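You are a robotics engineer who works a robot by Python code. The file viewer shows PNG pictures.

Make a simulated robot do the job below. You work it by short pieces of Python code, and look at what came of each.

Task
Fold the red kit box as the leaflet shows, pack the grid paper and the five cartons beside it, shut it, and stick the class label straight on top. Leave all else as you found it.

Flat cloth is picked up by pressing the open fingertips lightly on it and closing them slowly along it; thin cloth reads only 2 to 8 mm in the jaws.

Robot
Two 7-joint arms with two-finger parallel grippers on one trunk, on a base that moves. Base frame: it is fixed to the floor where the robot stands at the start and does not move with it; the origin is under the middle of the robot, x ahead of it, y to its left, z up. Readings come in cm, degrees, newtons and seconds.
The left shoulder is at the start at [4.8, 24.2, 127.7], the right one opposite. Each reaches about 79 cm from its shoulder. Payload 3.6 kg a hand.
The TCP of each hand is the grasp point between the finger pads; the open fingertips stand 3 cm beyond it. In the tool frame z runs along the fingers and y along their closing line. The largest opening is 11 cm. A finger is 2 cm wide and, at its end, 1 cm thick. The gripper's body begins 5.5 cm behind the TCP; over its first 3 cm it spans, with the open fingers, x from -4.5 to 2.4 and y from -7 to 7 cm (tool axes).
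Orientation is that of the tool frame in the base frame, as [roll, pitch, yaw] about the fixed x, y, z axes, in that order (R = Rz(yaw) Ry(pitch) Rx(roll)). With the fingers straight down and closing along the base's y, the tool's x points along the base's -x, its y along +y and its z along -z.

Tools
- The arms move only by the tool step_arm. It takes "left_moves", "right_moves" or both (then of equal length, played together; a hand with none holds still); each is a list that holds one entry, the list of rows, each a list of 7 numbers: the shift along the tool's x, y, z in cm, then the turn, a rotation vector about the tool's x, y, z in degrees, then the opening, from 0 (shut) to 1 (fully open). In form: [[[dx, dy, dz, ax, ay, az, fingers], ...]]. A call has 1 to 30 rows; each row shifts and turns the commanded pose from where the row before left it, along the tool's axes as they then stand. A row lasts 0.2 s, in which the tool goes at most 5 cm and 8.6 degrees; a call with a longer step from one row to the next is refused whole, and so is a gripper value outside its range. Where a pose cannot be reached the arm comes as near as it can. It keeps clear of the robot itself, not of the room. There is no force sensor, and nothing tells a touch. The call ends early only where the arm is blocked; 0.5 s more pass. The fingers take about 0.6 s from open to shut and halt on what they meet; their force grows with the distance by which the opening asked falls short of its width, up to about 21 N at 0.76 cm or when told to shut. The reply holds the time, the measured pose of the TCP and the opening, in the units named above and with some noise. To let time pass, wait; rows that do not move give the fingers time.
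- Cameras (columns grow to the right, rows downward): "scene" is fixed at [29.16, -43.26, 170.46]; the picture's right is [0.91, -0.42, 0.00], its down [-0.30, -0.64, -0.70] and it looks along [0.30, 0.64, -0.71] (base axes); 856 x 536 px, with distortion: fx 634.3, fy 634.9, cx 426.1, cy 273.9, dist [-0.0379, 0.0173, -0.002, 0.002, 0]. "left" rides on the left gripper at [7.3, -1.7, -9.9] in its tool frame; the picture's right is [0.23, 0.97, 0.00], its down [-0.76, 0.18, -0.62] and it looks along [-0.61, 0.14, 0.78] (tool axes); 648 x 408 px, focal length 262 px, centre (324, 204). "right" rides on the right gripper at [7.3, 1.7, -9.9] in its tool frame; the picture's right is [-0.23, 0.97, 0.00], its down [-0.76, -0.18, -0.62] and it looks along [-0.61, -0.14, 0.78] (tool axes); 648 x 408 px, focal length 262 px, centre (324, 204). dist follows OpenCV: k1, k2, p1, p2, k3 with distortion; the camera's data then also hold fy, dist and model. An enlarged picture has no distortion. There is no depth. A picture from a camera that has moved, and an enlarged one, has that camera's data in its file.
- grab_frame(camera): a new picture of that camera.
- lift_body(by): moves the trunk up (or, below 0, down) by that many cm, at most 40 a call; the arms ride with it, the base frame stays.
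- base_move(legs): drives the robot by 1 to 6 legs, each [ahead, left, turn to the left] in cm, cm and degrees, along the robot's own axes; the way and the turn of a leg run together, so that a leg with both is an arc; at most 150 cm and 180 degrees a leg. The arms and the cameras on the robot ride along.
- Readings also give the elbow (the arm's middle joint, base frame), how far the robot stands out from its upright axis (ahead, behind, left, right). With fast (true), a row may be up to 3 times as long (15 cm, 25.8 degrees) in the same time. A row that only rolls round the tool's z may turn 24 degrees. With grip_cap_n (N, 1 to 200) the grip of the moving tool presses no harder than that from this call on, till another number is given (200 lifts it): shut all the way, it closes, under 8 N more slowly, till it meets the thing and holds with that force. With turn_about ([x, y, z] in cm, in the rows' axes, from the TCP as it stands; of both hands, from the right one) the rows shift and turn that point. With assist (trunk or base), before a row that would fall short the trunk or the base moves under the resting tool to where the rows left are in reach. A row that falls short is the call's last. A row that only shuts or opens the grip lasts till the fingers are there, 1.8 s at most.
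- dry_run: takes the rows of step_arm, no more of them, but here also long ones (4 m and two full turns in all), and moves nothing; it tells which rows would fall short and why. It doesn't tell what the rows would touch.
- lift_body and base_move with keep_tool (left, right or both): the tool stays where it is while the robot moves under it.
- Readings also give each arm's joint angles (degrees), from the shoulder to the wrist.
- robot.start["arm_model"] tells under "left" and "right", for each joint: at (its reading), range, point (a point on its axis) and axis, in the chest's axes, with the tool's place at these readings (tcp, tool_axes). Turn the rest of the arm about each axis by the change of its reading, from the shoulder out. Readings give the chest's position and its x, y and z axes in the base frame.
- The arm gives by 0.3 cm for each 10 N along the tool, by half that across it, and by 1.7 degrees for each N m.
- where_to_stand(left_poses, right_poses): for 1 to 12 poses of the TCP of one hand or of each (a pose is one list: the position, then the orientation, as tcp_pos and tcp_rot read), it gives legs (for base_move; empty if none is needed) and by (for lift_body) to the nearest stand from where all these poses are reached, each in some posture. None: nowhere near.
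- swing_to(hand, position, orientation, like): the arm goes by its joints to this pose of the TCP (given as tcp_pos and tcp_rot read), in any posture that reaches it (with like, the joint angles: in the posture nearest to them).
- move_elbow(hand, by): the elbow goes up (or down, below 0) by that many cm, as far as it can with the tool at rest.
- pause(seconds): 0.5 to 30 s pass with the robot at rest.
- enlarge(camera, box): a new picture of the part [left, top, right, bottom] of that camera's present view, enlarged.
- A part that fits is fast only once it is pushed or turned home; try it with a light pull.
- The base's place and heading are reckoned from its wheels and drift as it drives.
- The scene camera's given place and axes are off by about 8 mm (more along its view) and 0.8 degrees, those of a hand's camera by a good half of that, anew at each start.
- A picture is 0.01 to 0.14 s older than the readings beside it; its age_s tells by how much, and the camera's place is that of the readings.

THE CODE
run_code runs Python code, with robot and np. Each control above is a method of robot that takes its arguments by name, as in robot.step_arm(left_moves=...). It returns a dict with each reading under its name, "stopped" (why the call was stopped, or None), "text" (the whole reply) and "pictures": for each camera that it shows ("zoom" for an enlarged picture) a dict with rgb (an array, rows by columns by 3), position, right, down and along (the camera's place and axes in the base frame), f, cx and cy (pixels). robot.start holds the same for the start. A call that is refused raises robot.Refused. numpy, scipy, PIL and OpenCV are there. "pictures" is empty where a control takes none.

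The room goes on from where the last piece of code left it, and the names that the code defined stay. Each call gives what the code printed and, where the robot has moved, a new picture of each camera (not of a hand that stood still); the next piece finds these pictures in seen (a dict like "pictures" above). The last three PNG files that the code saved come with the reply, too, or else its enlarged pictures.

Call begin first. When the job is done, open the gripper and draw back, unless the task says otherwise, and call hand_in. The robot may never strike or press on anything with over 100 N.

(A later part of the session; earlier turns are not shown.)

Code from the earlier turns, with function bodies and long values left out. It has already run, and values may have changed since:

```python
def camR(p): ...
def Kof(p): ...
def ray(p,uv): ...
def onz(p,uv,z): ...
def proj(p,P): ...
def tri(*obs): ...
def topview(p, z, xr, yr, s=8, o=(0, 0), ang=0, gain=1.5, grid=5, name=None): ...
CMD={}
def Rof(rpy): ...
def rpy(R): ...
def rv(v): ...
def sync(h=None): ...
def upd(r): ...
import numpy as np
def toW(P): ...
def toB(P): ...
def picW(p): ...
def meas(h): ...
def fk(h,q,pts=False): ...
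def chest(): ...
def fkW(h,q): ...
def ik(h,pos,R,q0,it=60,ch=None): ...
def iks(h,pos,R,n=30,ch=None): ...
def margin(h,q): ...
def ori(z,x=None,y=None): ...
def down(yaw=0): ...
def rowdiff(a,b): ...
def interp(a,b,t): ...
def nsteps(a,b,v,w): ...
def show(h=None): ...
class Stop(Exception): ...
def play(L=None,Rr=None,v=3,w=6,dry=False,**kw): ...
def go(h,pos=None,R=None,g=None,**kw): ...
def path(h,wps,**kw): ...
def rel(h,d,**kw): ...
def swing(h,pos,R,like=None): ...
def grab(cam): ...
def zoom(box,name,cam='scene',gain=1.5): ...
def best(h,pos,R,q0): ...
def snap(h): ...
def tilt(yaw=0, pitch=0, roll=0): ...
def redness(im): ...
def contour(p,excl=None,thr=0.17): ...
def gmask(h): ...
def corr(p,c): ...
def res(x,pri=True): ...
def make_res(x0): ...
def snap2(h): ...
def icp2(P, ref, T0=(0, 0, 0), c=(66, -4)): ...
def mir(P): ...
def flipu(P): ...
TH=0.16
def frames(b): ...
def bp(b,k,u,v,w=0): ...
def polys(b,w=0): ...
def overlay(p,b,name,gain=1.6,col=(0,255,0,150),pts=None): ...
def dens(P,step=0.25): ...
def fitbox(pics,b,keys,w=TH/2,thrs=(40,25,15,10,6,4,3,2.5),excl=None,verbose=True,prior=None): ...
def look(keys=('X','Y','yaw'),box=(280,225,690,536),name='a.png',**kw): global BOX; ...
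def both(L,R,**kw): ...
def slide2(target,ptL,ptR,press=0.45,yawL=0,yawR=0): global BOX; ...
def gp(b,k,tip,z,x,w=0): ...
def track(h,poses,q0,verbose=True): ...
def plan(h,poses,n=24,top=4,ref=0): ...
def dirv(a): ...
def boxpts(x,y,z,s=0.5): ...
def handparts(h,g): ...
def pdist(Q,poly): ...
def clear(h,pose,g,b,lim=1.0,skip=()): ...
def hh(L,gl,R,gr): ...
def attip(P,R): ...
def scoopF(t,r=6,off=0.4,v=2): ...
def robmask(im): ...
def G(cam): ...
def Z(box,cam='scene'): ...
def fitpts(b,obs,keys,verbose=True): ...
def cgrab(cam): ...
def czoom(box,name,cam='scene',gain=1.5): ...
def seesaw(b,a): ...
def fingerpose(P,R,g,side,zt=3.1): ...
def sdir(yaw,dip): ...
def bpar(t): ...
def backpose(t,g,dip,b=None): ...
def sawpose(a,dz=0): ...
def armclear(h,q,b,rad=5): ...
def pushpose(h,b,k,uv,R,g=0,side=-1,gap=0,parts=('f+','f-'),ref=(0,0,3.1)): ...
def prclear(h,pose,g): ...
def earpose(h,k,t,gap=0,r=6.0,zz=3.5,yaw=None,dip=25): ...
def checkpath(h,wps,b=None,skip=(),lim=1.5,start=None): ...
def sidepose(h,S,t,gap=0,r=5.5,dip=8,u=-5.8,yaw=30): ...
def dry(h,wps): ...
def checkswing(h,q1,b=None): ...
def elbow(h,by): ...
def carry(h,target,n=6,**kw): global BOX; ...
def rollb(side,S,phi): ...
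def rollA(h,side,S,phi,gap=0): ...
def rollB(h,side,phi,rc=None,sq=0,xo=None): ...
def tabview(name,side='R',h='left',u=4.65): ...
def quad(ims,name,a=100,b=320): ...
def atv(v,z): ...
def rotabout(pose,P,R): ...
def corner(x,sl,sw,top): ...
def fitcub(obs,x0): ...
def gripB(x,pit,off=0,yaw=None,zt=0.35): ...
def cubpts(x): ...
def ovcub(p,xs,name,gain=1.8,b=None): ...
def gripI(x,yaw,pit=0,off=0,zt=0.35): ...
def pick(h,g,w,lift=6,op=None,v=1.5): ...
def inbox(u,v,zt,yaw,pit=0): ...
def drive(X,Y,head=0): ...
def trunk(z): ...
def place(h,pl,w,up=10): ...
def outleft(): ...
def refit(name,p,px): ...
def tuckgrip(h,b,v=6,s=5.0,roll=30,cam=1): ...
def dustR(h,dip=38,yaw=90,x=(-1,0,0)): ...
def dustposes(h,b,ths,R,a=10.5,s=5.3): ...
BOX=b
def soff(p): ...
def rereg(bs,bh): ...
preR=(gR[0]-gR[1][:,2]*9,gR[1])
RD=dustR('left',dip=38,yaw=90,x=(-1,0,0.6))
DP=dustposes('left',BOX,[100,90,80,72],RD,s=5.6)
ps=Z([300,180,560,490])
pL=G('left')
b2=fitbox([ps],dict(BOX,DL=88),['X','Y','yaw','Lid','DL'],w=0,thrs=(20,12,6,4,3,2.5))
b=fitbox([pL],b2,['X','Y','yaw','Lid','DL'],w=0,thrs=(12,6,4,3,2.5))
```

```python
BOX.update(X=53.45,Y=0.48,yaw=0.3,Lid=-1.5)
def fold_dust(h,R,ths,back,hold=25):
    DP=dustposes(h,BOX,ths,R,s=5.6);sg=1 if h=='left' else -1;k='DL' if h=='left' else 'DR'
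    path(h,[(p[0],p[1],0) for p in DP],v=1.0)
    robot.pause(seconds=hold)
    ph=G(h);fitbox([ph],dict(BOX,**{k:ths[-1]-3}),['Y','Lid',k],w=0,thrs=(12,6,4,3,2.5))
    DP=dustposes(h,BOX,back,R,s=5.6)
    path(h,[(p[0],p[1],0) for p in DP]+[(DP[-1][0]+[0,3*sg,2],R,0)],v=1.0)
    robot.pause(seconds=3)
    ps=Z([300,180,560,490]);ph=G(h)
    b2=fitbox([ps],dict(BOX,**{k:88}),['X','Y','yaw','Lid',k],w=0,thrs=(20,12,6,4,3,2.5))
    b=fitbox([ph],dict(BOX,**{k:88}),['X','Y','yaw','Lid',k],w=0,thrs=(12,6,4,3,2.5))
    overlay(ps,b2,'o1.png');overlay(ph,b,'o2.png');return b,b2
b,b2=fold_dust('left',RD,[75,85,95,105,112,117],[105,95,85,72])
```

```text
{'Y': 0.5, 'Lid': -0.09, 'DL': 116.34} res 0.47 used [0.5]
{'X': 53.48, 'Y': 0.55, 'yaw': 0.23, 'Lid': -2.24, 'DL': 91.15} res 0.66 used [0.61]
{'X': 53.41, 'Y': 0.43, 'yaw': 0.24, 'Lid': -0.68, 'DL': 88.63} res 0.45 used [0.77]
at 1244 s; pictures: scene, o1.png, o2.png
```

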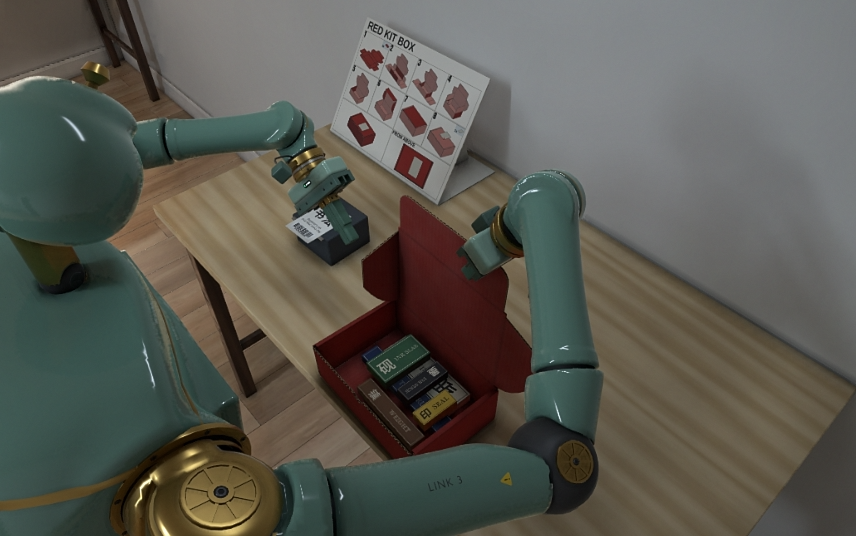

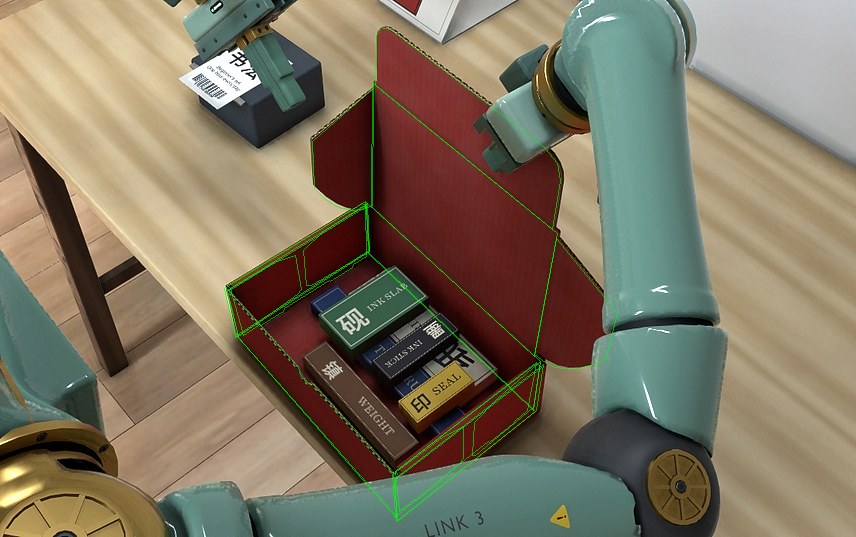

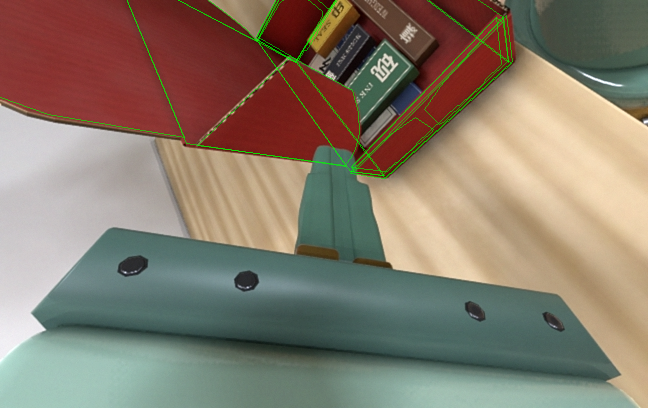

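```python
BOX.update(X=53.45,Y=0.48,yaw=0.25,B=87.3,Lid=0.5,DL=89.5,T=0)
go('right',None,None,0.4)
RD2=dustR('right',dip=38,yaw=90,x=(-1,0,0.6))
DP=dustposes('right',BOX,[0],RD2)
wR=[(preR[0],preR[1],0.4),((64,-24,112),preR[1],0.2),((65,-30,103),RD2,0),(DP[0][0]+[2.5,-6,3],RD2,0),(DP[0][0]+[1.5,0,0],RD2,0)]
o=checkpath('right',wR)
path('right',wR)
gL=tuckgrip('left',BOX);preL=(gL[0]-gL[1][:,2]*9,gL[1])
wL=[((58,26,108),RD,0.2),((61,20,115),gL[1],0.4),(preL[0],preL[1],0.4),(gL[0],gL[1],0.4)]
o=checkpath('left',wL)
path('left',wL)
go('left',None,None,0.0)
show()
```

```text
right clear {'f-:DR': 1.4} ik 0.0 [ 74  48 -71  75 147 -79  61]
left clear {'body:T': 1.2} ik 0.0 [  75   18  -46   83  123 -122    7]
left pos [ 63.42   6.67 106.53] z [-0.03 -0.5  -0.87] x [-0.02  0.87 -0.5 ] gap 0.26 err [0.01 0.15 0.03] 0.1 deg q [  75   18  -46   84  123 -121    6]
right pos [ 65.93 -19.7   96.81] z [-0.    0.79 -0.62] x [-0.9   0.27  0.34] gap 0.0 err [-0.1  -0.13  0.01] 0.4 deg q [ 73  48 -70  76 147 -80  62]
at 1260 s; pictures: scene, right, left
```

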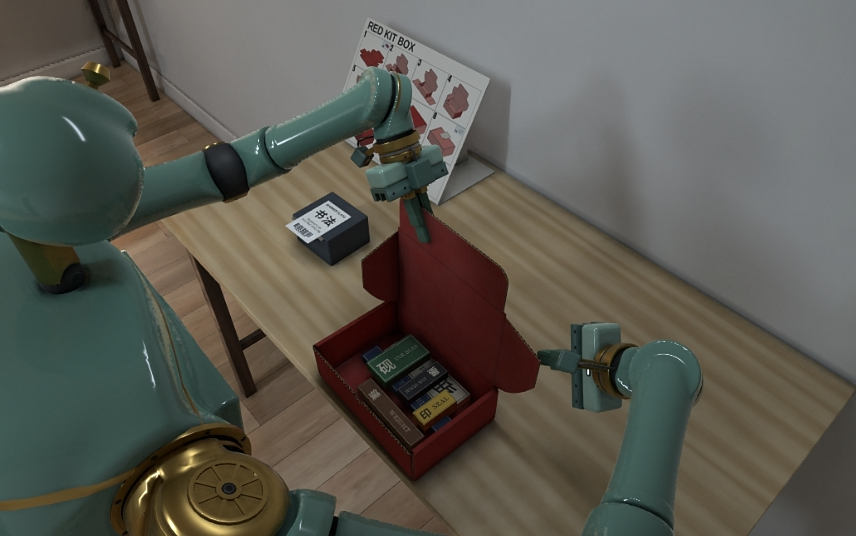

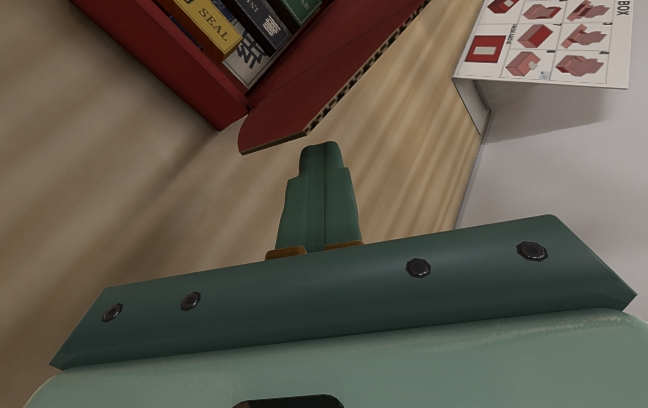

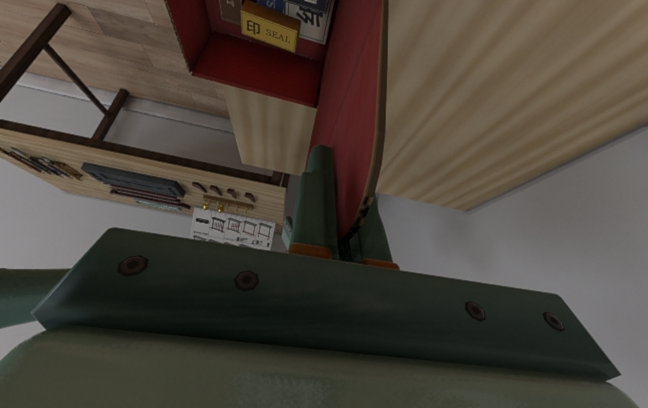

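```python
DP=dustposes('right',BOX,range(0,61,10),RD2)+dustposes('right',BOX,[70,80,90,100,105],RD2,s=5.6)
path('right',[(p[0],p[1],0) for p in DP],v=1.0)
show()
ps=Z([300,180,560,490]);pR=G('right')
b=fitbox([pR],dict(BOX,DR=102),['X','Y','yaw','Lid','DR'],w=0,thrs=(20,12,6,4,3,2.5))
b2=fitbox([ps],dict(BOX,DR=102),['X','Y','yaw','Lid','DL'],w=0,thrs=(20,12,6,4,3,2.5))
overlay(ps,b2,'o1.png');overlay(pR,b,'o2.png')
```

```text
left pos [ 63.36   6.76 106.51] z [-0.05 -0.5  -0.87] x [-0.01  0.87 -0.5 ] gap 0.27 err [-0.06  0.24  0.01] 1.0 deg q [  75   18  -46   83  124 -122    6]
right pos [ 57.42 -13.74  97.17] z [-0.    0.79 -0.62] x [-0.9   0.27  0.34] gap 0.0 err [-0.03 -0.18  0.1 ] 0.4 deg q [ 68  56 -71 103 132 -63  74]
{'X': 52.89, 'Y': 1.02, 'yaw': -1.44, 'Lid': 0.48, 'DR': 107.5} res 0.49 used [0.46]
{'X': 52.96, 'Y': 0.88, 'yaw': -1.82, 'Lid': -0.48, 'DL': 89.22} res 0.65 used [0.66]
at 1264 s; pictures: scene, right, o1.png, o2.png
```

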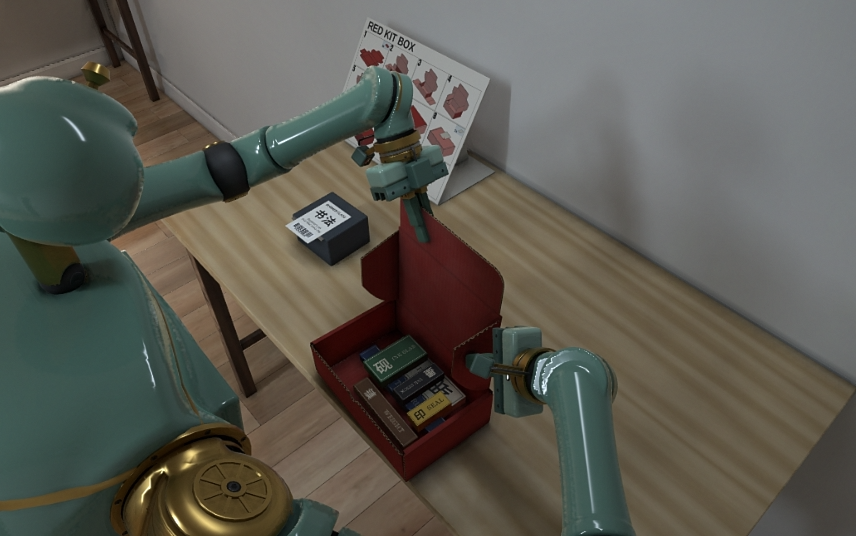

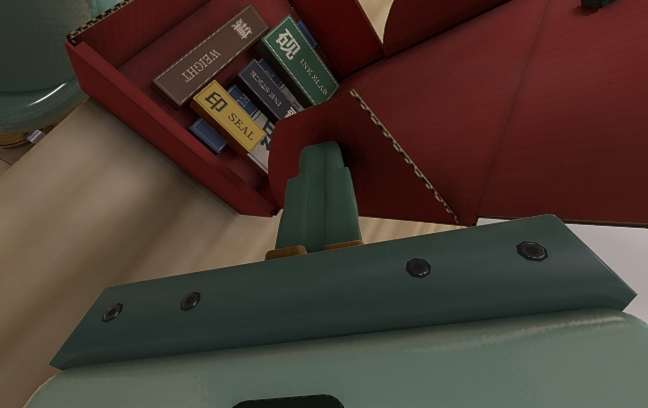

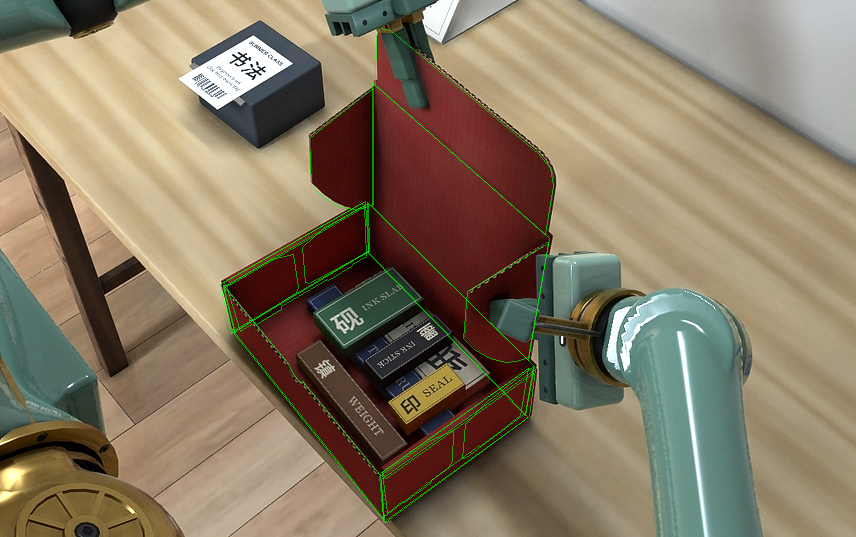

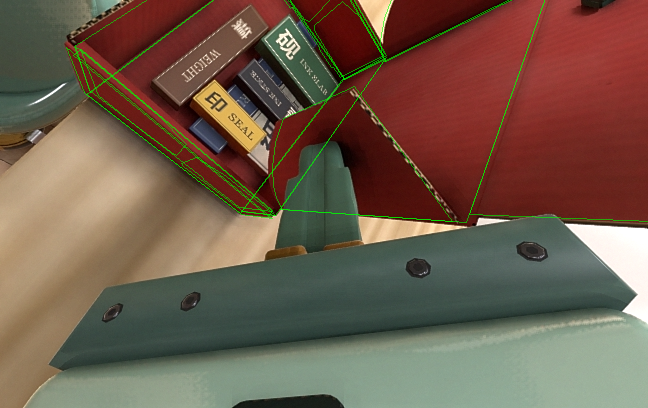

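```python
BOX.update(X=52.93,Y=0.95,yaw=-1.6,Lid=0.2)
b,b2=fold_dust('right',RD2,[108,113,117],[105,95,85,72])
```

```text
{'Y': 0.83, 'Lid': 0.47, 'DR': 118.41} res 0.67 used [0.39]
{'X': 52.9, 'Y': 0.79, 'yaw': -1.07, 'Lid': -0.9, 'DR': 89.21} res 0.63 used [0.67]
{'X': 52.77, 'Y': 0.82, 'yaw': -0.91, 'Lid': -0.13, 'DR': 90.59} res 0.40 used [0.58]
at 1296 s; pictures: scene, right, o1.png, o2.png
```

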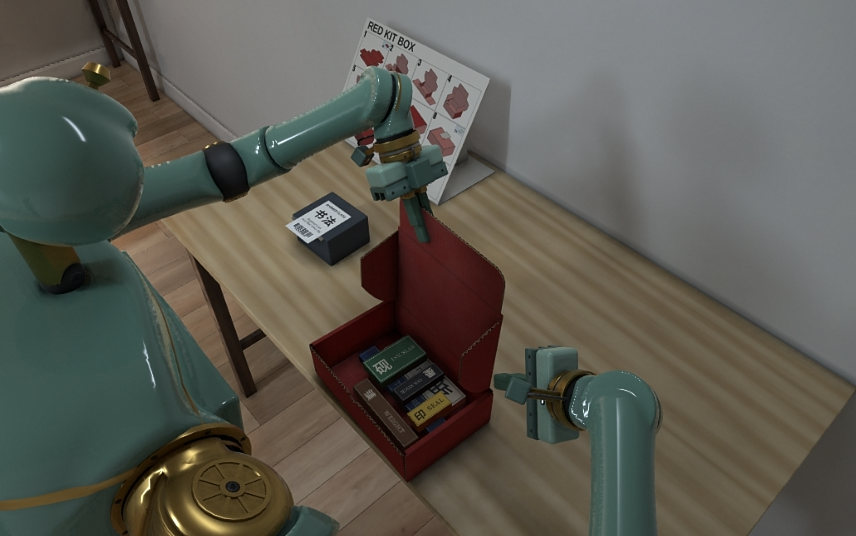

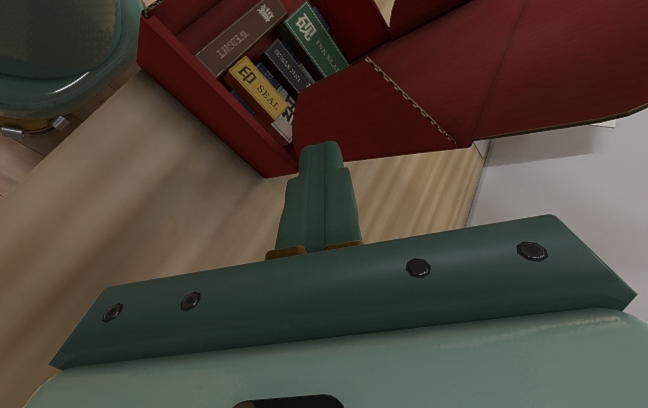

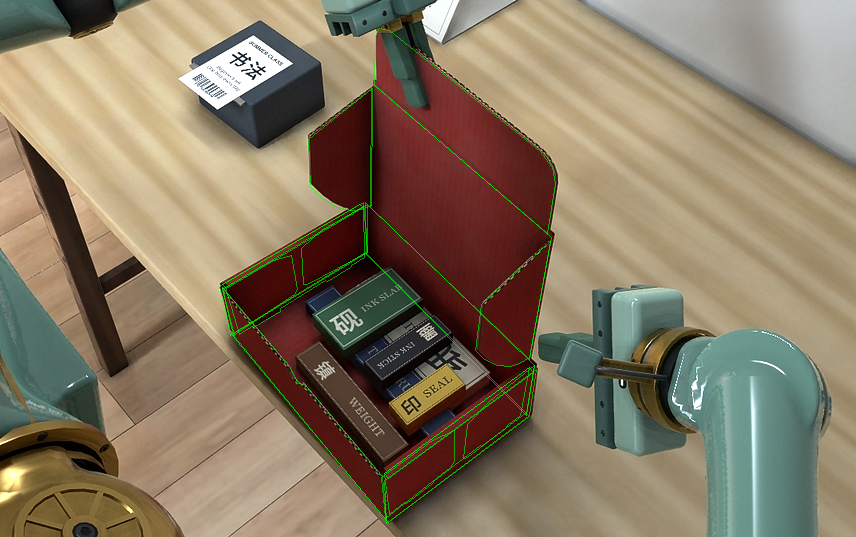

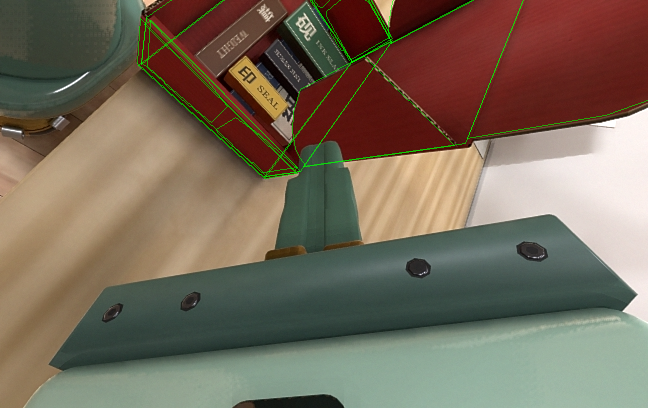

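```python
BOX.update(X=52.83,Y=0.8,yaw=-1.0,Lid=0.0,DR=90)
def inb(u,v,z,b=None):
    b=b or BOX;return np.array([b['X'],b['Y'],0])+rv([0,0,b['yaw']])@np.array([u,v,0.])+[0,0,z]
RH=tilt(0,0,30)
def tiplow(R,g=0,h='right'):
    D=handparts(h,g);W=np.vstack([D['f+'],D['f-']])@R.T;return W[W[:,2]<W[:,2].min()+0.05].mean(0)
print(tiplow(RH))
hold=(inb(-3.5,-13.1,84.64)-tiplow(RH),RH)
wR=[((56,-24,99),RD2,0),(hold[0]+[0,-3,6],RH,0),(hold[0]+[0,0,1],RH,0)]
checkpath('right',wR)
ax=rv([0,0,BOX['yaw']])@np.array([0,-1.,0]);C=bp(BOX,'Lid',34.2,6);print(C,CMD['left'][0])
T0=CMD['left']
TP=[rotabout(T0,C,rv(ax*t)) for t in range(0,111,5)]
for t,p in list(zip(range(0,111,5),TP))[::2]: print(t,np.round(p[0],1),clear('left',p,0,dict(BOX,T=t),1.5,skip=('T',)),round(hh(p,0,hold,0),1))
dry('left',[(p[0],p[1],0) for p in TP])
```

```text
[ 0.    0.68 -3.18]
right clear {'f-:SR': 1.3, 'f-:sR': 1.2, 'f-:IR': 1.2} ik 0.0 [ 65  56 -80 121  98 -67  80]
[ 62.88   6.63 101.5 ] [ 63.42   6.52 106.5 ]
0 [ 63.4   6.5 106.5] {} 19.7
10 [ 62.5   6.5 106.5] {} 19.4
20 [ 61.7   6.6 106.4] {} 19.0
30 [ 60.8   6.6 106.1] {} 18.7
40 [ 60.1   6.6 105.7] {} 18.4
50 [ 59.4   6.6 105.1] {} 18.1
60 [ 58.8   6.6 104.5] {} 17.8
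70 [ 58.4   6.6 103.7] {} 17.6
80 [ 58.    6.6 102.9] {} 17.3
90 [ 57.9   6.6 102. ] {} 17.0
100 [ 57.9   6.6 101.2] {} 16.6
110 [ 58.    6.6 100.3] {'f-:Lid': 1.5, 'body:DL': 0.7} 16.5
every row is in reach
at 1296 s; pictures: scene
```

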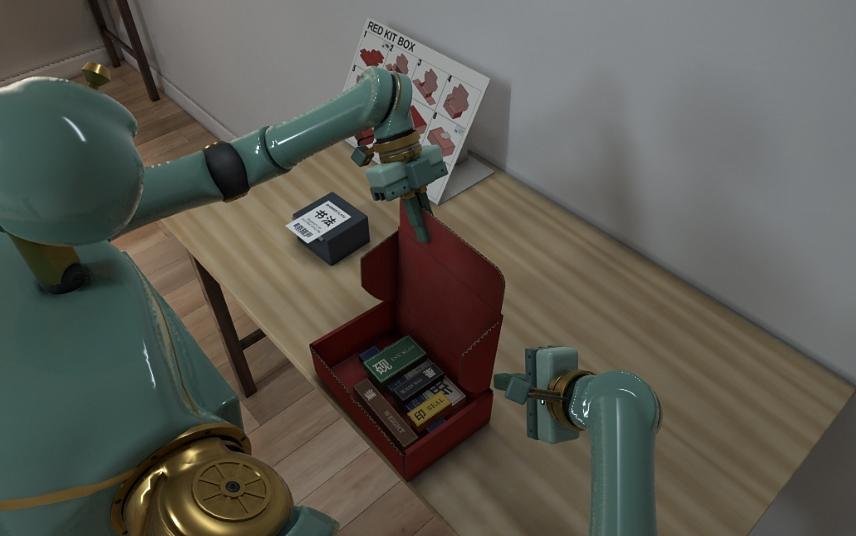

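```python
path('right',wR)
go('right',hold[0]+[0,0,-0.35],RH,0,v=0.4)
show()
C=np.array([63.2,6.5,101.5])
TP={t:rotabout(T0,C,rv(ax*t)) for t in range(0,116,5)}
path('left',[(TP[t][0],TP[t][1],0) for t in range(5,61,5)],w=5)
show()
ps=Z([300,180,560,490]);b2=fitbox([ps],dict(BOX,T=58),['X','Y','yaw','Lid','T'],w=0,thrs=(20,12,6,4,3,2.5));overlay(ps,b2,'o1.png')
```

```text
left pos [ 63.33   6.76 106.51] z [-0.04 -0.5  -0.86] x [-0.02  0.86 -0.5 ] gap 0.22 err [-0.08  0.23  0.01] 0.6 deg q [  75   18  -46   83  124 -121    6]
right pos [ 49.05 -12.9   87.6 ] z [ 0.    0.5  -0.86] x [-1.  0. -0.] gap 0.0 err [-0.05  0.03  0.13] 0.3 deg q [ 62  55 -79 120  96 -67  79]
left pos [ 58.83   6.76 104.07] z [ 0.72 -0.52 -0.47] x [ 0.43  0.86 -0.28] gap 0.25 err [-0.15  0.16 -0.12] 1.0 deg q [ 39  25 -38 130  50 -86 -24]
right pos [ 49.14 -12.99  87.71] z [ 0.    0.5  -0.87] x [-1.    0.01 -0.  ] gap 0.0 err [ 0.04 -0.07  0.24] 0.3 deg q [ 62  55 -79 120  96 -67  79]
{'X': 53.04, 'Y': 0.84, 'yaw': -1.34, 'Lid': -1.47, 'T': 61.2} res 0.76 used [0.77]
at 1302 s; pictures: scene, right, left, o1.png
```

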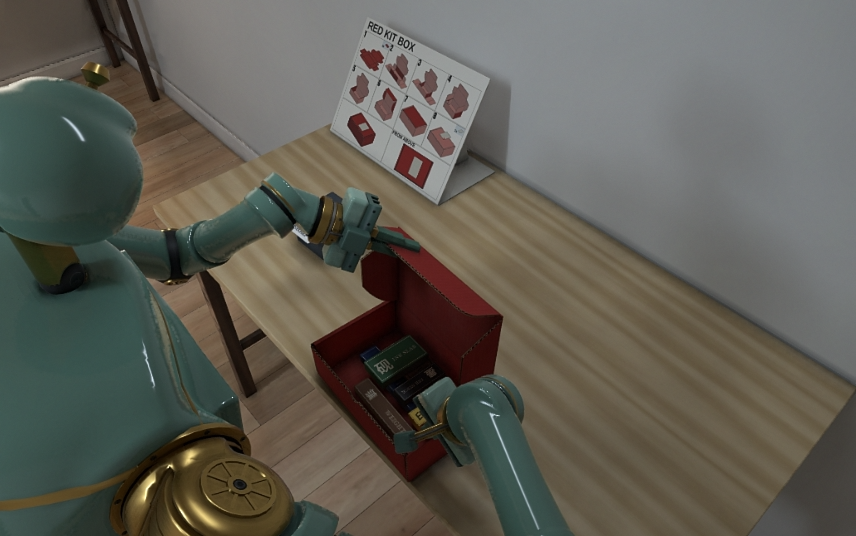

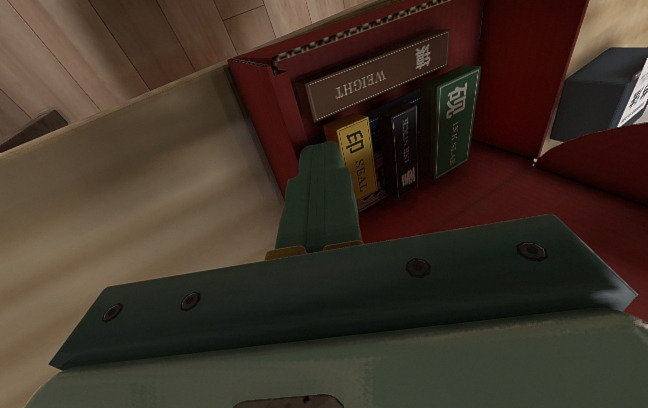

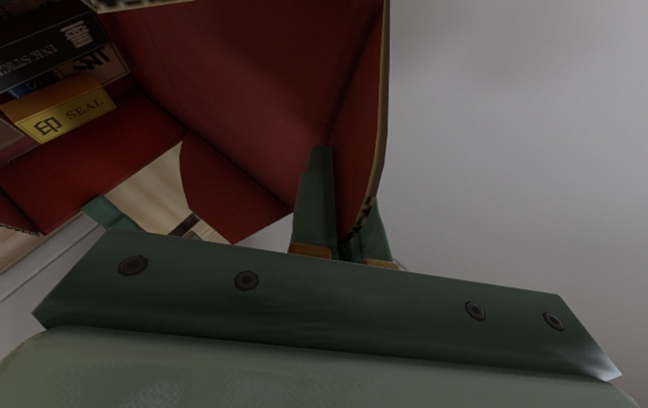

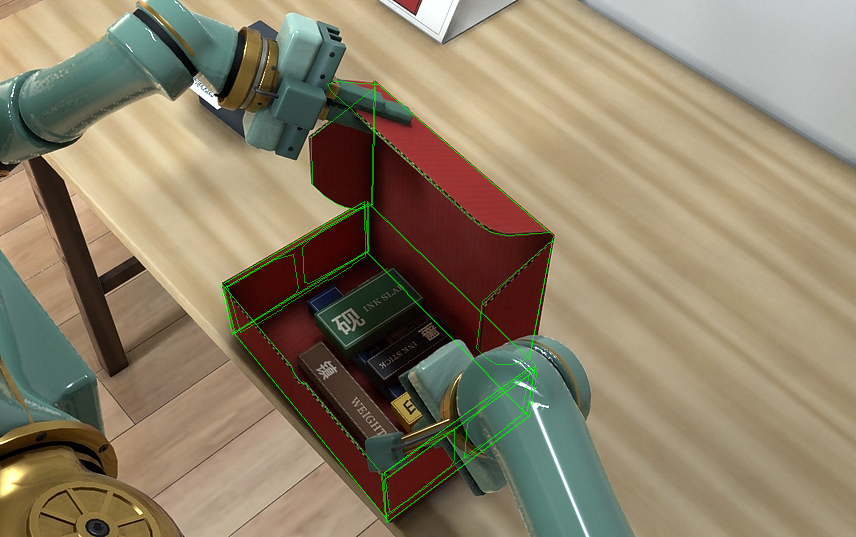

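```python
checkpath('left',[(TP[t][0],TP[t][1],0) for t in range(65,101,5)],b=dict(BOX,T=85),skip=('T',))
path('left',[(TP[t][0],TP[t][1],0) for t in range(65,101,5)],w=5)
show()
ps=Z([300,180,560,490]);b2=fitbox([ps],dict(BOX,T=100),['X','Y','yaw','Lid','T'],w=0,thrs=(20,12,6,4,3,2.5));overlay(ps,b2,'o1.png')
path('left',[(TP[t][0],TP[t][1],0) for t in range(95,69,-5)],w=5)
go('left',None,None,0.3)
robot.pause(seconds=1)
ps=Z([300,180,560,490]);b2=fitbox([ps],dict(BOX,T=68),['X','Y','yaw','Lid','T'],w=0,thrs=(20,12,6,4,3,2.5));overlay(ps,b2,'o2.png')
show()
```

```text
left clear {'f-:Lid': 1.3, 'f+:Lid': 1.5, 'body:DL': 1.3} ik 0.0 [ 14  23 -36 121 -16 -21 -46]
left pos [ 58.19   6.73 100.79] z [ 0.84 -0.53  0.11] x [0.52 0.85 0.05] gap 0.25 err [-0.04  0.12 -0.05] 1.2 deg q [ 15  24 -37 122 -14 -23 -46]
right pos [ 49.15 -12.97  87.72] z [ 0.    0.5  -0.86] x [-1.    0.01 -0.  ] gap 0.0 err [ 0.04 -0.04  0.25] 0.4 deg q [ 62  55 -79 120  96 -67  79]
{'X': 53.22, 'Y': 0.89, 'yaw': -1.72, 'Lid': -1.1, 'T': 96.77} res 0.53 used [0.73]
{'X': 53.06, 'Y': 0.88, 'yaw': -1.38, 'Lid': -1.64, 'T': 65.45} res 0.63 used [0.74]
left pos [ 58.57   6.68 103.26] z [ 0.79 -0.52 -0.32] x [ 0.48  0.85 -0.21] gap 3.24 err [-0.    0.07 -0.15] 0.3 deg q [ 32  26 -39 131  33 -70 -32]
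right pos [ 49.02 -13.05  87.59] z [ 0.01  0.5  -0.86] x [-1.    0.01 -0.  ] gap 0.0 err [-0.09 -0.13  0.12] 0.4 deg q [ 62  55 -79 120  96 -67  79]
at 1308 s; pictures: scene, left, o1.png, o2.png
```

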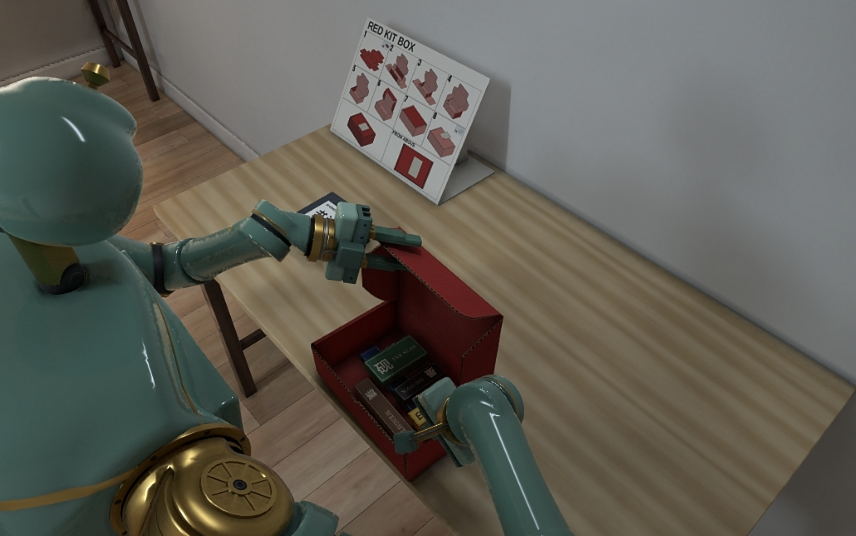

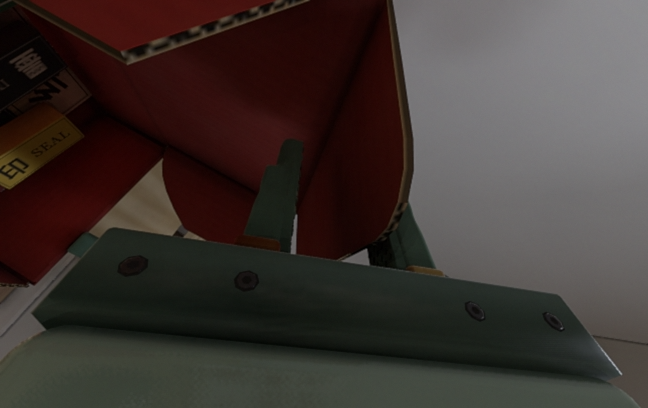

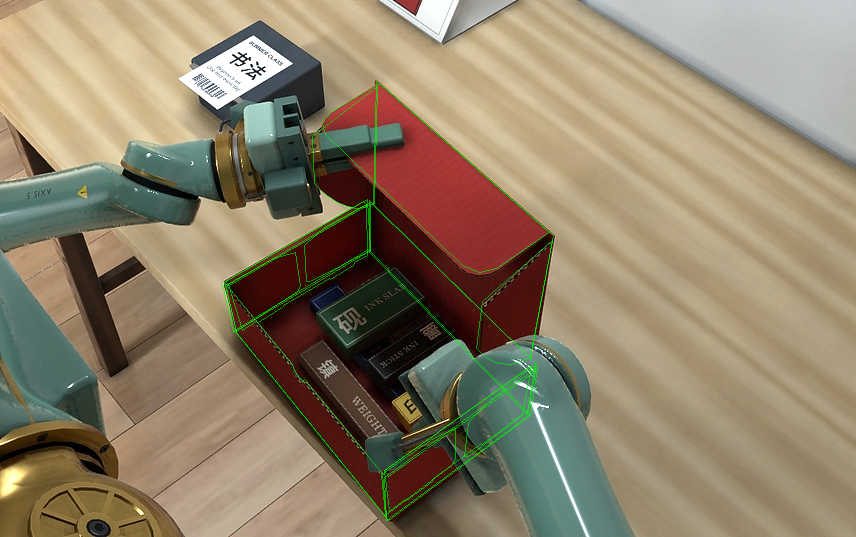

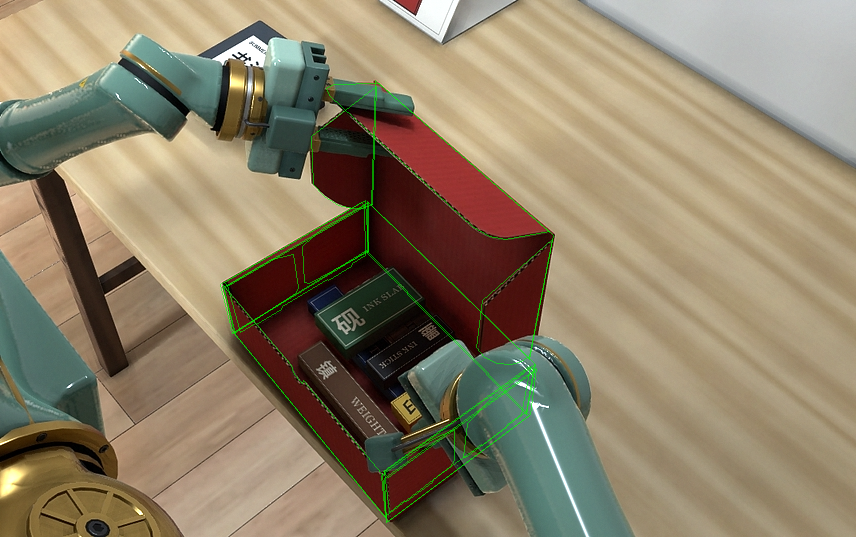

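```python
BOX.update(X=52.95,Y=0.85,yaw=-1.2,Lid=-0.6,T=64)
p,R=CMD['left']
w=[(p+[0,0,0.6],R,0.5),(p-R[:,2]*8+[0,0,1],R,0.5)]
checkpath('left',w);path('left',w)
w=[(CMD['right'][0]+[0,-1,3],RH,0),((50,-24,95),RH,0.5),((52,-30,93),tilt(90,58),1)]
checkpath('right',w);path('right',w)
def clamp(b,d1=4.3,d2=4.5,v=2.0,gap=None,alpha=None,h='left',off1=0,off2=0):
    P1=bp(b,'Lid',34.2-d1,v,-TH/2-off1);P2=bp(b,'T',34.2+d2,v,-TH/2-off2)
    ev=rv([0,0,b['yaw']])@np.array([0,1.,0]);eu=rv([0,0,b['yaw']])@np.array([1.,0,0])
    if alpha is None:
        y=(P2-P1)/np.linalg.norm(P2-P1);z=np.cross(ev,y);z*=-np.sign(z[2]);g=np.linalg.norm(P2-P1)
    else:
        z=eu*np.sin(np.radians(alpha))+np.array([0,0,-np.cos(np.radians(alpha))]);y=np.cross(ev,z);y*=-np.sign(y@eu)
    if gap is not None: g=gap
    return P1+y*g/2-3.1*z,ori(z,x=ev),min(1,g/11)
def st(phi,T,B=None):
    B=B or BOX['B'];return dict(BOX,B=B,Lid=phi+90-B,T=T)
seq=[(st(f,64),dict(gap=11,alpha=-8)) for f in range(-3,50,10)]+[(st(f,t,90),{}) for f,t in((50,66),(53,80),(55,92),(57,104),(62,104),(68,104))]+[(st(f,t,90),dict(gap=9,alpha=a)) for f,t,a in((72,100,22),(80,96,12),(90,89,5))]
for b,kw in seq:
    c=clamp(b,**kw);print(round(b['Lid']+b['B']-90),b['T'],np.round(c[0],1),np.round(c[1][:,2],2),round(c[2]*11,1),clear('left',c[:2],c[2],b,1.2),np.round(bp(b,'T',41.95,0),1))
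plan('left',[clamp(b,**kw)[:2] for b,kw in seq],top=3);show()
```

```text
left clear {'body:T': 1.4} ik 5.0 [ 27  35 -33 142  41 -80 -25]
Traceback (most recent call last):
  File "code140", line 4, in <module>
    checkpath('left',w);path('left',w)
                        ~~~~^^^^^^^^^^
Stop: precheck left row 2/4 e=0.5 q=[ 29.  31. -35. 142.  39. -78. -27.] pos=[ 54.32   9.35 105.97]
at 1308 s; pictures: none, as the robot has not moved
```

```python
w=[(CMD['right'][0]+[0,-1,3],RH,0),((51,-24,95),RH,0.5),((56,-30,93),tilt(88,58),1)]
checkpath('right',w);path('right',w)
go('left',p+[0,0,0.6],R,0.5)
r=upd(robot.base_move(legs=[[-6,0,0]],keep_tool='both'));sync();print(r['stopped'],toW(list(r['robot x, y, heading'][:2])+[0]))
w=[(p-R[:,2]*7.5+[0,0,1],R,0.5)]
checkpath('left',w);path('left',w)
def clamp(b,d1=4.3,d2=4.5,v=2.0,gap=None,alpha=None,h='left',off1=0,off2=0):
    P1=bp(b,'Lid',34.2-d1,v,-TH/2-off1);P2=bp(b,'T',34.2+d2,v,-TH/2-off2)
    ev=rv([0,0,b['yaw']])@np.array([0,1.,0]);eu=rv([0,0,b['yaw']])@np.array([1.,0,0])
    if alpha is None:
        y=(P2-P1)/np.linalg.norm(P2-P1);z=np.cross(ev,y);z*=-np.sign(z[2]);g=np.linalg.norm(P2-P1)
    else:
        z=eu*np.sin(np.radians(alpha))+np.array([0,0,-np.cos(np.radians(alpha))]);y=np.cross(ev,z);y*=-np.sign(y@eu)
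    if gap is not None: g=gap
    return P1+y*g/2-3.1*z,ori(z,x=ev),min(1,g/11)
def st(phi,T,B=None):
    B=B or BOX['B'];return dict(BOX,B=B,Lid=phi+90-B,T=T)
seq=[(st(f,64),dict(gap=11,alpha=-8)) for f in range(-3,50,10)]+[(st(f,t,90),{}) for f,t in((50,66),(53,80),(55,92),(57,104),(62,104),(68,104))]+[(st(f,t,90),dict(gap=9,alpha=a)) for f,t,a in((72,100,22),(80,96,12),(90,89,5))]
for b,kw in seq:
    c=clamp(b,**kw);print(round(b['Lid']+b['B']-90),b['T'],np.round(c[0],1),np.round(c[1][:,2],2),round(c[2]*11,1),clear('left',c[:2],c[2],b,1.2),np.round(bp(b,'T',41.95,0),1))
plan('left',[clamp(b,**kw)[:2] for b,kw in seq],top=3);show()
```

```text
right clear {'f-:SR': 1.3, 'f-:sR': 1.3, 'f-:IR': 1.5} ik 0.0 [ 48  69 -56  88 157 -78 -69]
None [3.77 0.24 0.  ]
left clear {} ik 0.0 [ 36  33 -34 135  44 -73 -30]
-3 64 [ 57.9   2.7 101. ] [-0.14  0.   -0.99] 11 {'f+:Lid': 0.1, 'f+:T': 0.5} [ 56.2   0.8 105.3]
7 64 [ 55.6   2.8 101. ] [-0.14  0.   -0.99] 11 {'f+:Lid': 0.1, 'f+:T': 1.2} [ 52.7   0.9 103.9]
17 64 [ 53.5   2.8 100.5] [-0.14  0.   -0.99] 11 {'f+:Lid': 0.1} [ 49.5   0.9 102. ]
27 64 [51.4  2.9 99.7] [-0.14  0.   -0.99] 11 {'f+:Lid': 0.1, 'f-:T': 0.8} [46.6  1.  99.5]
37 64 [49.5  2.9 98.5] [-0.14  0.   -0.99] 11 {'f+:Lid': 0.1, 'f-:T': 0.6} [44.2  1.  96.6]
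47 64 [47.8  3.  97.1] [-0.14  0.   -0.99] 11 {'f+:Lid': 0.1} [42.4  1.1 93.3]
50 66 [48.6  2.9 96.2] [-0.11  0.   -0.99] 7.5 {'f+:Lid': 0.1, 'f-:T': 0.1} [41.7  1.1 92. ]
53 80 [48.   3.  95.1] [ 0.07 -0.   -1.  ] 6.8 {'f+:Lid': 0.1, 'f-:T': 0.1} [42.4  1.1 89.4]
55 92 [47.6  3.  94.2] [ 0.21 -0.   -0.98] 6.2 {'f+:Lid': 0.1, 'f-:T': 0.1} [43.5  1.  87.8]
57 104 [47.4  3.  93.4] [ 0.35 -0.01 -0.94] 5.5 {'f+:Lid': 0.1, 'f-:T': 0.1} [44.9  1.  86.4]
62 104 [46.7  3.  92.1] [ 0.43 -0.01 -0.9 ] 5.5 {'f+:Lid': 0.1, 'f-:T': 0.1} [44.8  1.  85. ]
68 104 [45.9  3.  90.5] [ 0.52 -0.01 -0.85] 5.5 {'f+:Lid': 0.1, 'f-:T': 0.1} [44.8  1.  83.2]
72 100 [44.3  3.  89.7] [ 0.37 -0.01 -0.93] 9.0 {'f+:Lid': 0.1} [44.4  1.  82.1]
80 96 [44.1  3.  88.9] [ 0.21 -0.   -0.98] 9.0 {'f+:Lid': 0.1} [44.4  1.  79.7]
90 89 [44.2  3.  87.2] [ 0.09 -0.   -1.  ] 9.0 {'f+:Lid': 0.1} [44.5  1.  76.7]
m 25 [  96    4  -85   60  133 -121    6] [  89   16  -90  101  112 -108   27] [  81   17  -96  105   97 -101   29] elbow [ 41.51  24.5  118.52] [ 39.23  31.55 110.13]
m 25 [  88    2  -71   60  128 -134   13] [  77   15  -76  101  112 -126   33] [  65   16  -79  105   96 -120   32] elbow [ 41.21  23.78 115.21] [ 36.26  31.2  103.51]
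m 23 [ 103    4  -99   60  140 -109   -2] [ 102   15 -105  101  114  -90   20] [  95   13 -113  105   99  -81   27] elbow [ 41.43  24.36 121.95] [ 40.98  29.81 117.15]
left pos [ 52.58  10.76 106.73] z [ 0.8  -0.51 -0.32] x [ 0.47  0.86 -0.21] gap 5.43 err [-0.01  0.29 -0.06] 0.3 deg q [ 36  34 -34 135  44 -73 -29]
right pos [ 55.98 -30.07  93.06] z [ 0.03  0.85 -0.53] x [-0.02 -0.53 -0.85] gap 11.01 err [ 0.02  0.01 -0.01] 0.1 deg q [ 57  58 -57  72 157 -88 -65]
at 1317 s; pictures: scene, right, left
```

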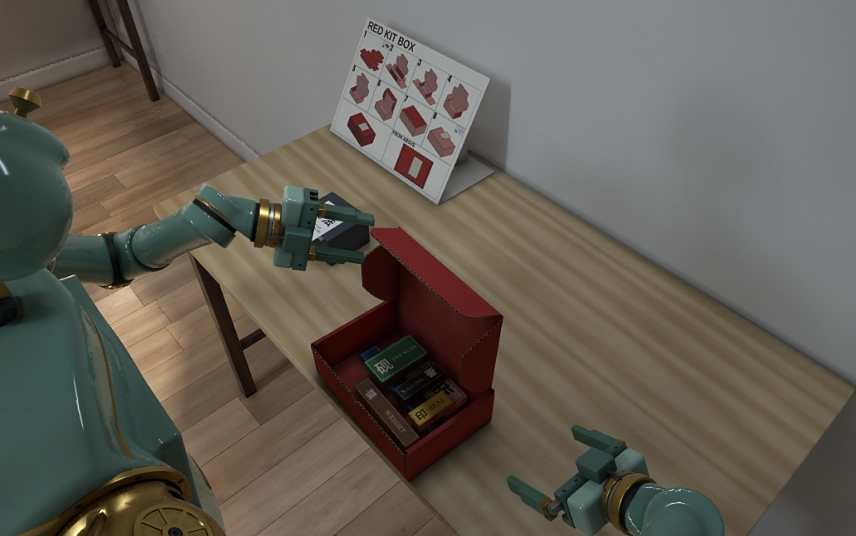

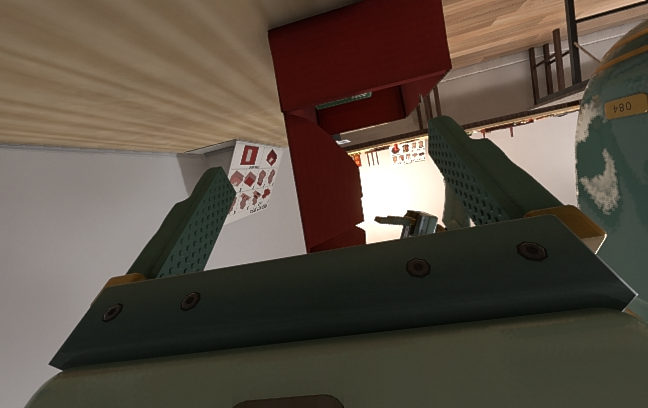

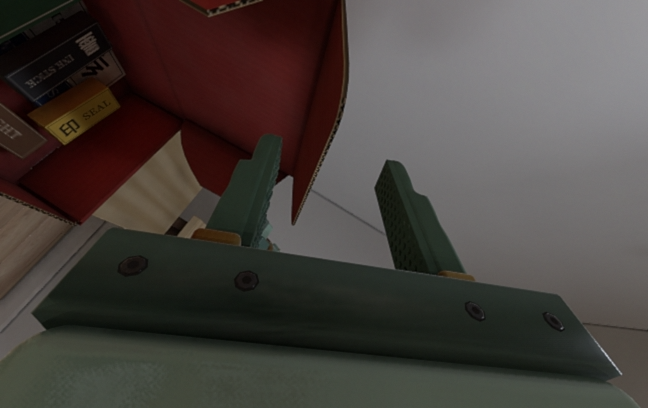

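```python
w=[((48,-31,93),tilt(84,50),1)]
checkpath('right',w);path('right',w)
c0=clamp(st(-3,64),gap=11,alpha=-8)
Rm=interp(CMD['left'],c0[:2],0.4)[1]
w=[((51,12.5,108.5),R,0.5),((53,10,114),Rm,0.8),(c0[0]+[1.2,0,10],c0[1],1)]
checkpath('left',w);path('left',w)
show()
ps=Z([300,180,560,490]);pR=G('right');pL=G('left')
b=fitbox([pR,pL],BOX,['X','Y','yaw','B','Lid','T'],w=0,thrs=(12,6,4,3,2.5))
b2=fitbox([ps],BOX,['X','Y','yaw','B','Lid','T','DL','DR'],w=0,thrs=(12,6,4,3,2.5))
overlay(ps,b2,'o1.png');overlay(pR,b,'o2.png');overlay(pL,b,'o3.png')
```

```text
right clear {} ik 0.0 [ 48  76 -57  98 148 -70 -64]
left clear {} ik 0.0 [ 102   -1  -73   50  145 -144   17]
left pos [ 59.18   2.87 111.18] z [-0.14  0.   -0.99] x [ 0.02  1.   -0.  ] gap 10.76 err [0.11 0.13 0.15] 0.1 deg q [ 102   -1  -73   50  145 -143   16]
right pos [ 48.05 -30.95  93.01] z [ 0.08  0.76 -0.64] x [-0.06 -0.64 -0.77] gap 11.01 err [0.05 0.05 0.01] 0.2 deg q [ 46  76 -56  98 147 -70 -63]
{'X': 53.13, 'Y': 0.26, 'yaw': -1.25, 'B': 89.48, 'Lid': -3.5, 'T': 65.21} res 0.30 used [0.89, 0.79]
{'X': 53.06, 'Y': 0.76, 'yaw': -1.26, 'B': 85.86, 'Lid': 0.64, 'T': 64.48, 'DL': 87.59, 'DR': 90.45} res 0.75 used [0.7]
at 1322 s; pictures: scene, right, left, o1.png, o2.png, o3.png
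```

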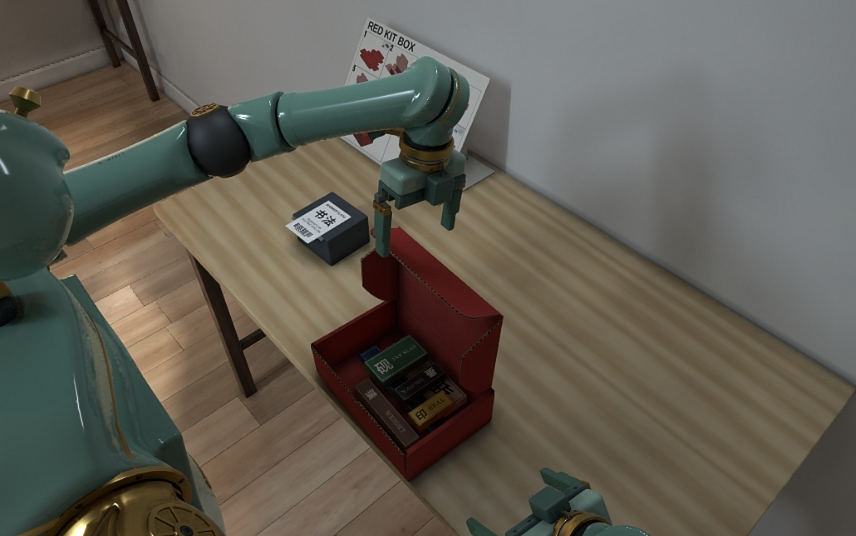

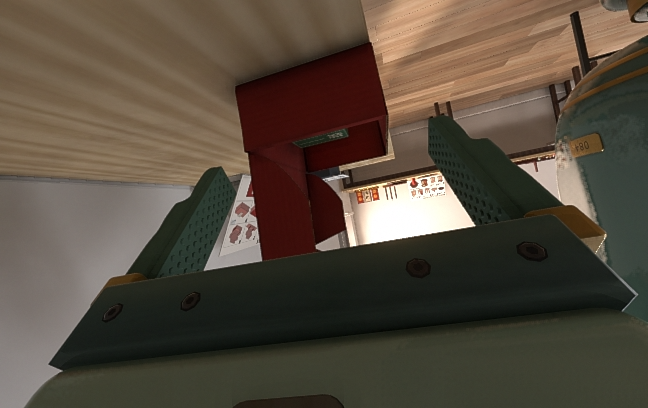

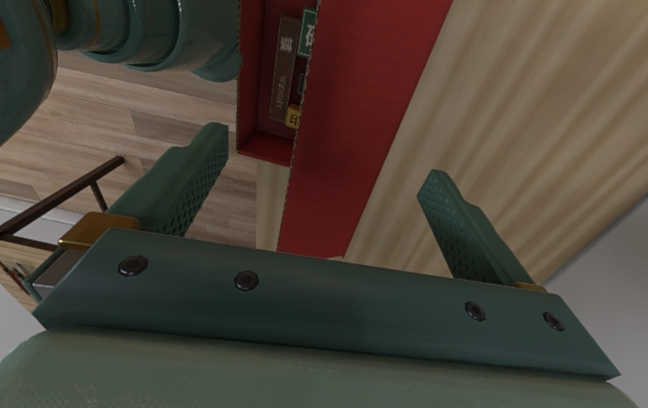

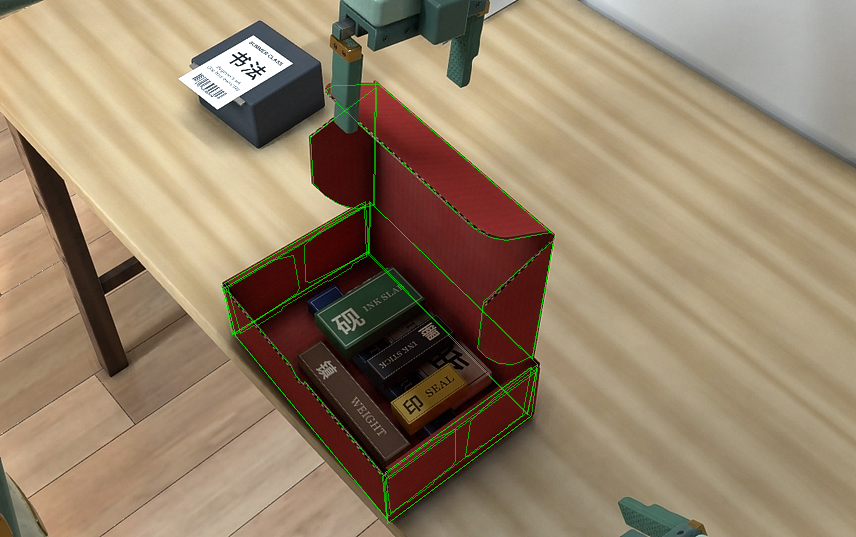

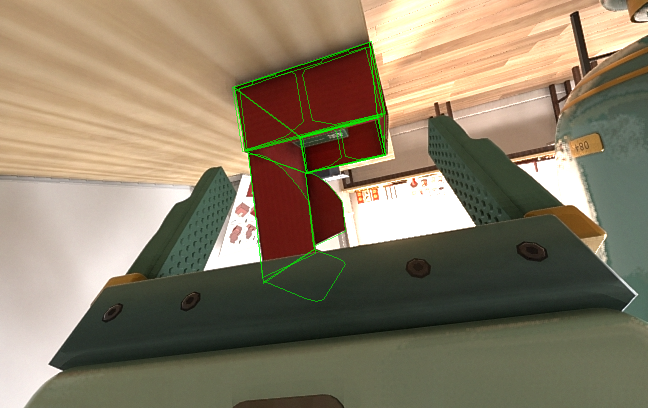

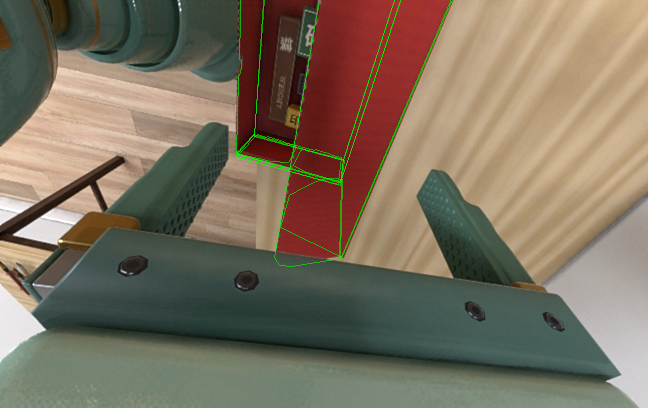

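```python
BOX.update(X=53.1,Y=0.55,yaw=-1.25,B=87.5,Lid=-1.3,T=65,DL=88,DR=90)
c0=clamp(st(-4,65),gap=11,alpha=-8,v=0.5)
w=[(c0[0]+[1.0,0,3],c0[1],1),(c0[0]+[0.8,0,0],c0[1],1)]
checkpath('left',w,lim=0.8);path('left',w)
def Bof(f): return float(np.interp(f,[-4,15],[87.5,90.5]))
w=[clamp(st(f,65,Bof(f)),gap=11,alpha=-8,v=0.5) for f in (-4,2,8,14,20,27)]
path('left',w,v=0.6)
show()
def look(b0,keys=['X','Y','yaw','B','Lid','T'],box=[300,230,540,490],ims=True):
    ps=Z(box);pR=G('right')
    b=fitbox([pR],b0,[k for k in keys if k not in('Y',)],w=0,thrs=(12,6,4,3,2.5))
    b2=fitbox([ps],b0,keys,w=0,thrs=(20,12,6,4,3,2.5))
    if ims: overlay(ps,b2,'o1.png');overlay(pR,b,'o2.png')
    return b,b2
b,b2=look(st(27,65,90))
```

```text
left clear {} ik 0.0 [  89   -3  -71   51  126 -132    8]
left pos [51.1   1.15 99.71] z [-0.13  0.   -0.99] x [ 0.02  1.   -0.  ] gap 10.79 err [0.05 0.06 0.  ] 0.5 deg q [  86    8  -76   82  130 -129   26]
right pos [ 48.07 -30.97  93.  ] z [ 0.08  0.76 -0.64] x [-0.06 -0.64 -0.77] gap 11.01 err [0.07 0.03 0.  ] 0.2 deg q [ 46  76 -56  98 147 -70 -63]
{'X': 52.99, 'yaw': -1.77, 'B': 90.85, 'Lid': 25.41, 'T': 75.54} res 0.50 used [0.87]
{'X': 53.06, 'Y': 0.7, 'yaw': -1.64, 'B': 86.73, 'Lid': 31.55, 'T': 53.7} res 0.64 used [0.55]
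at 1328 s; pictures: scene, left, o1.png, o2.png
```

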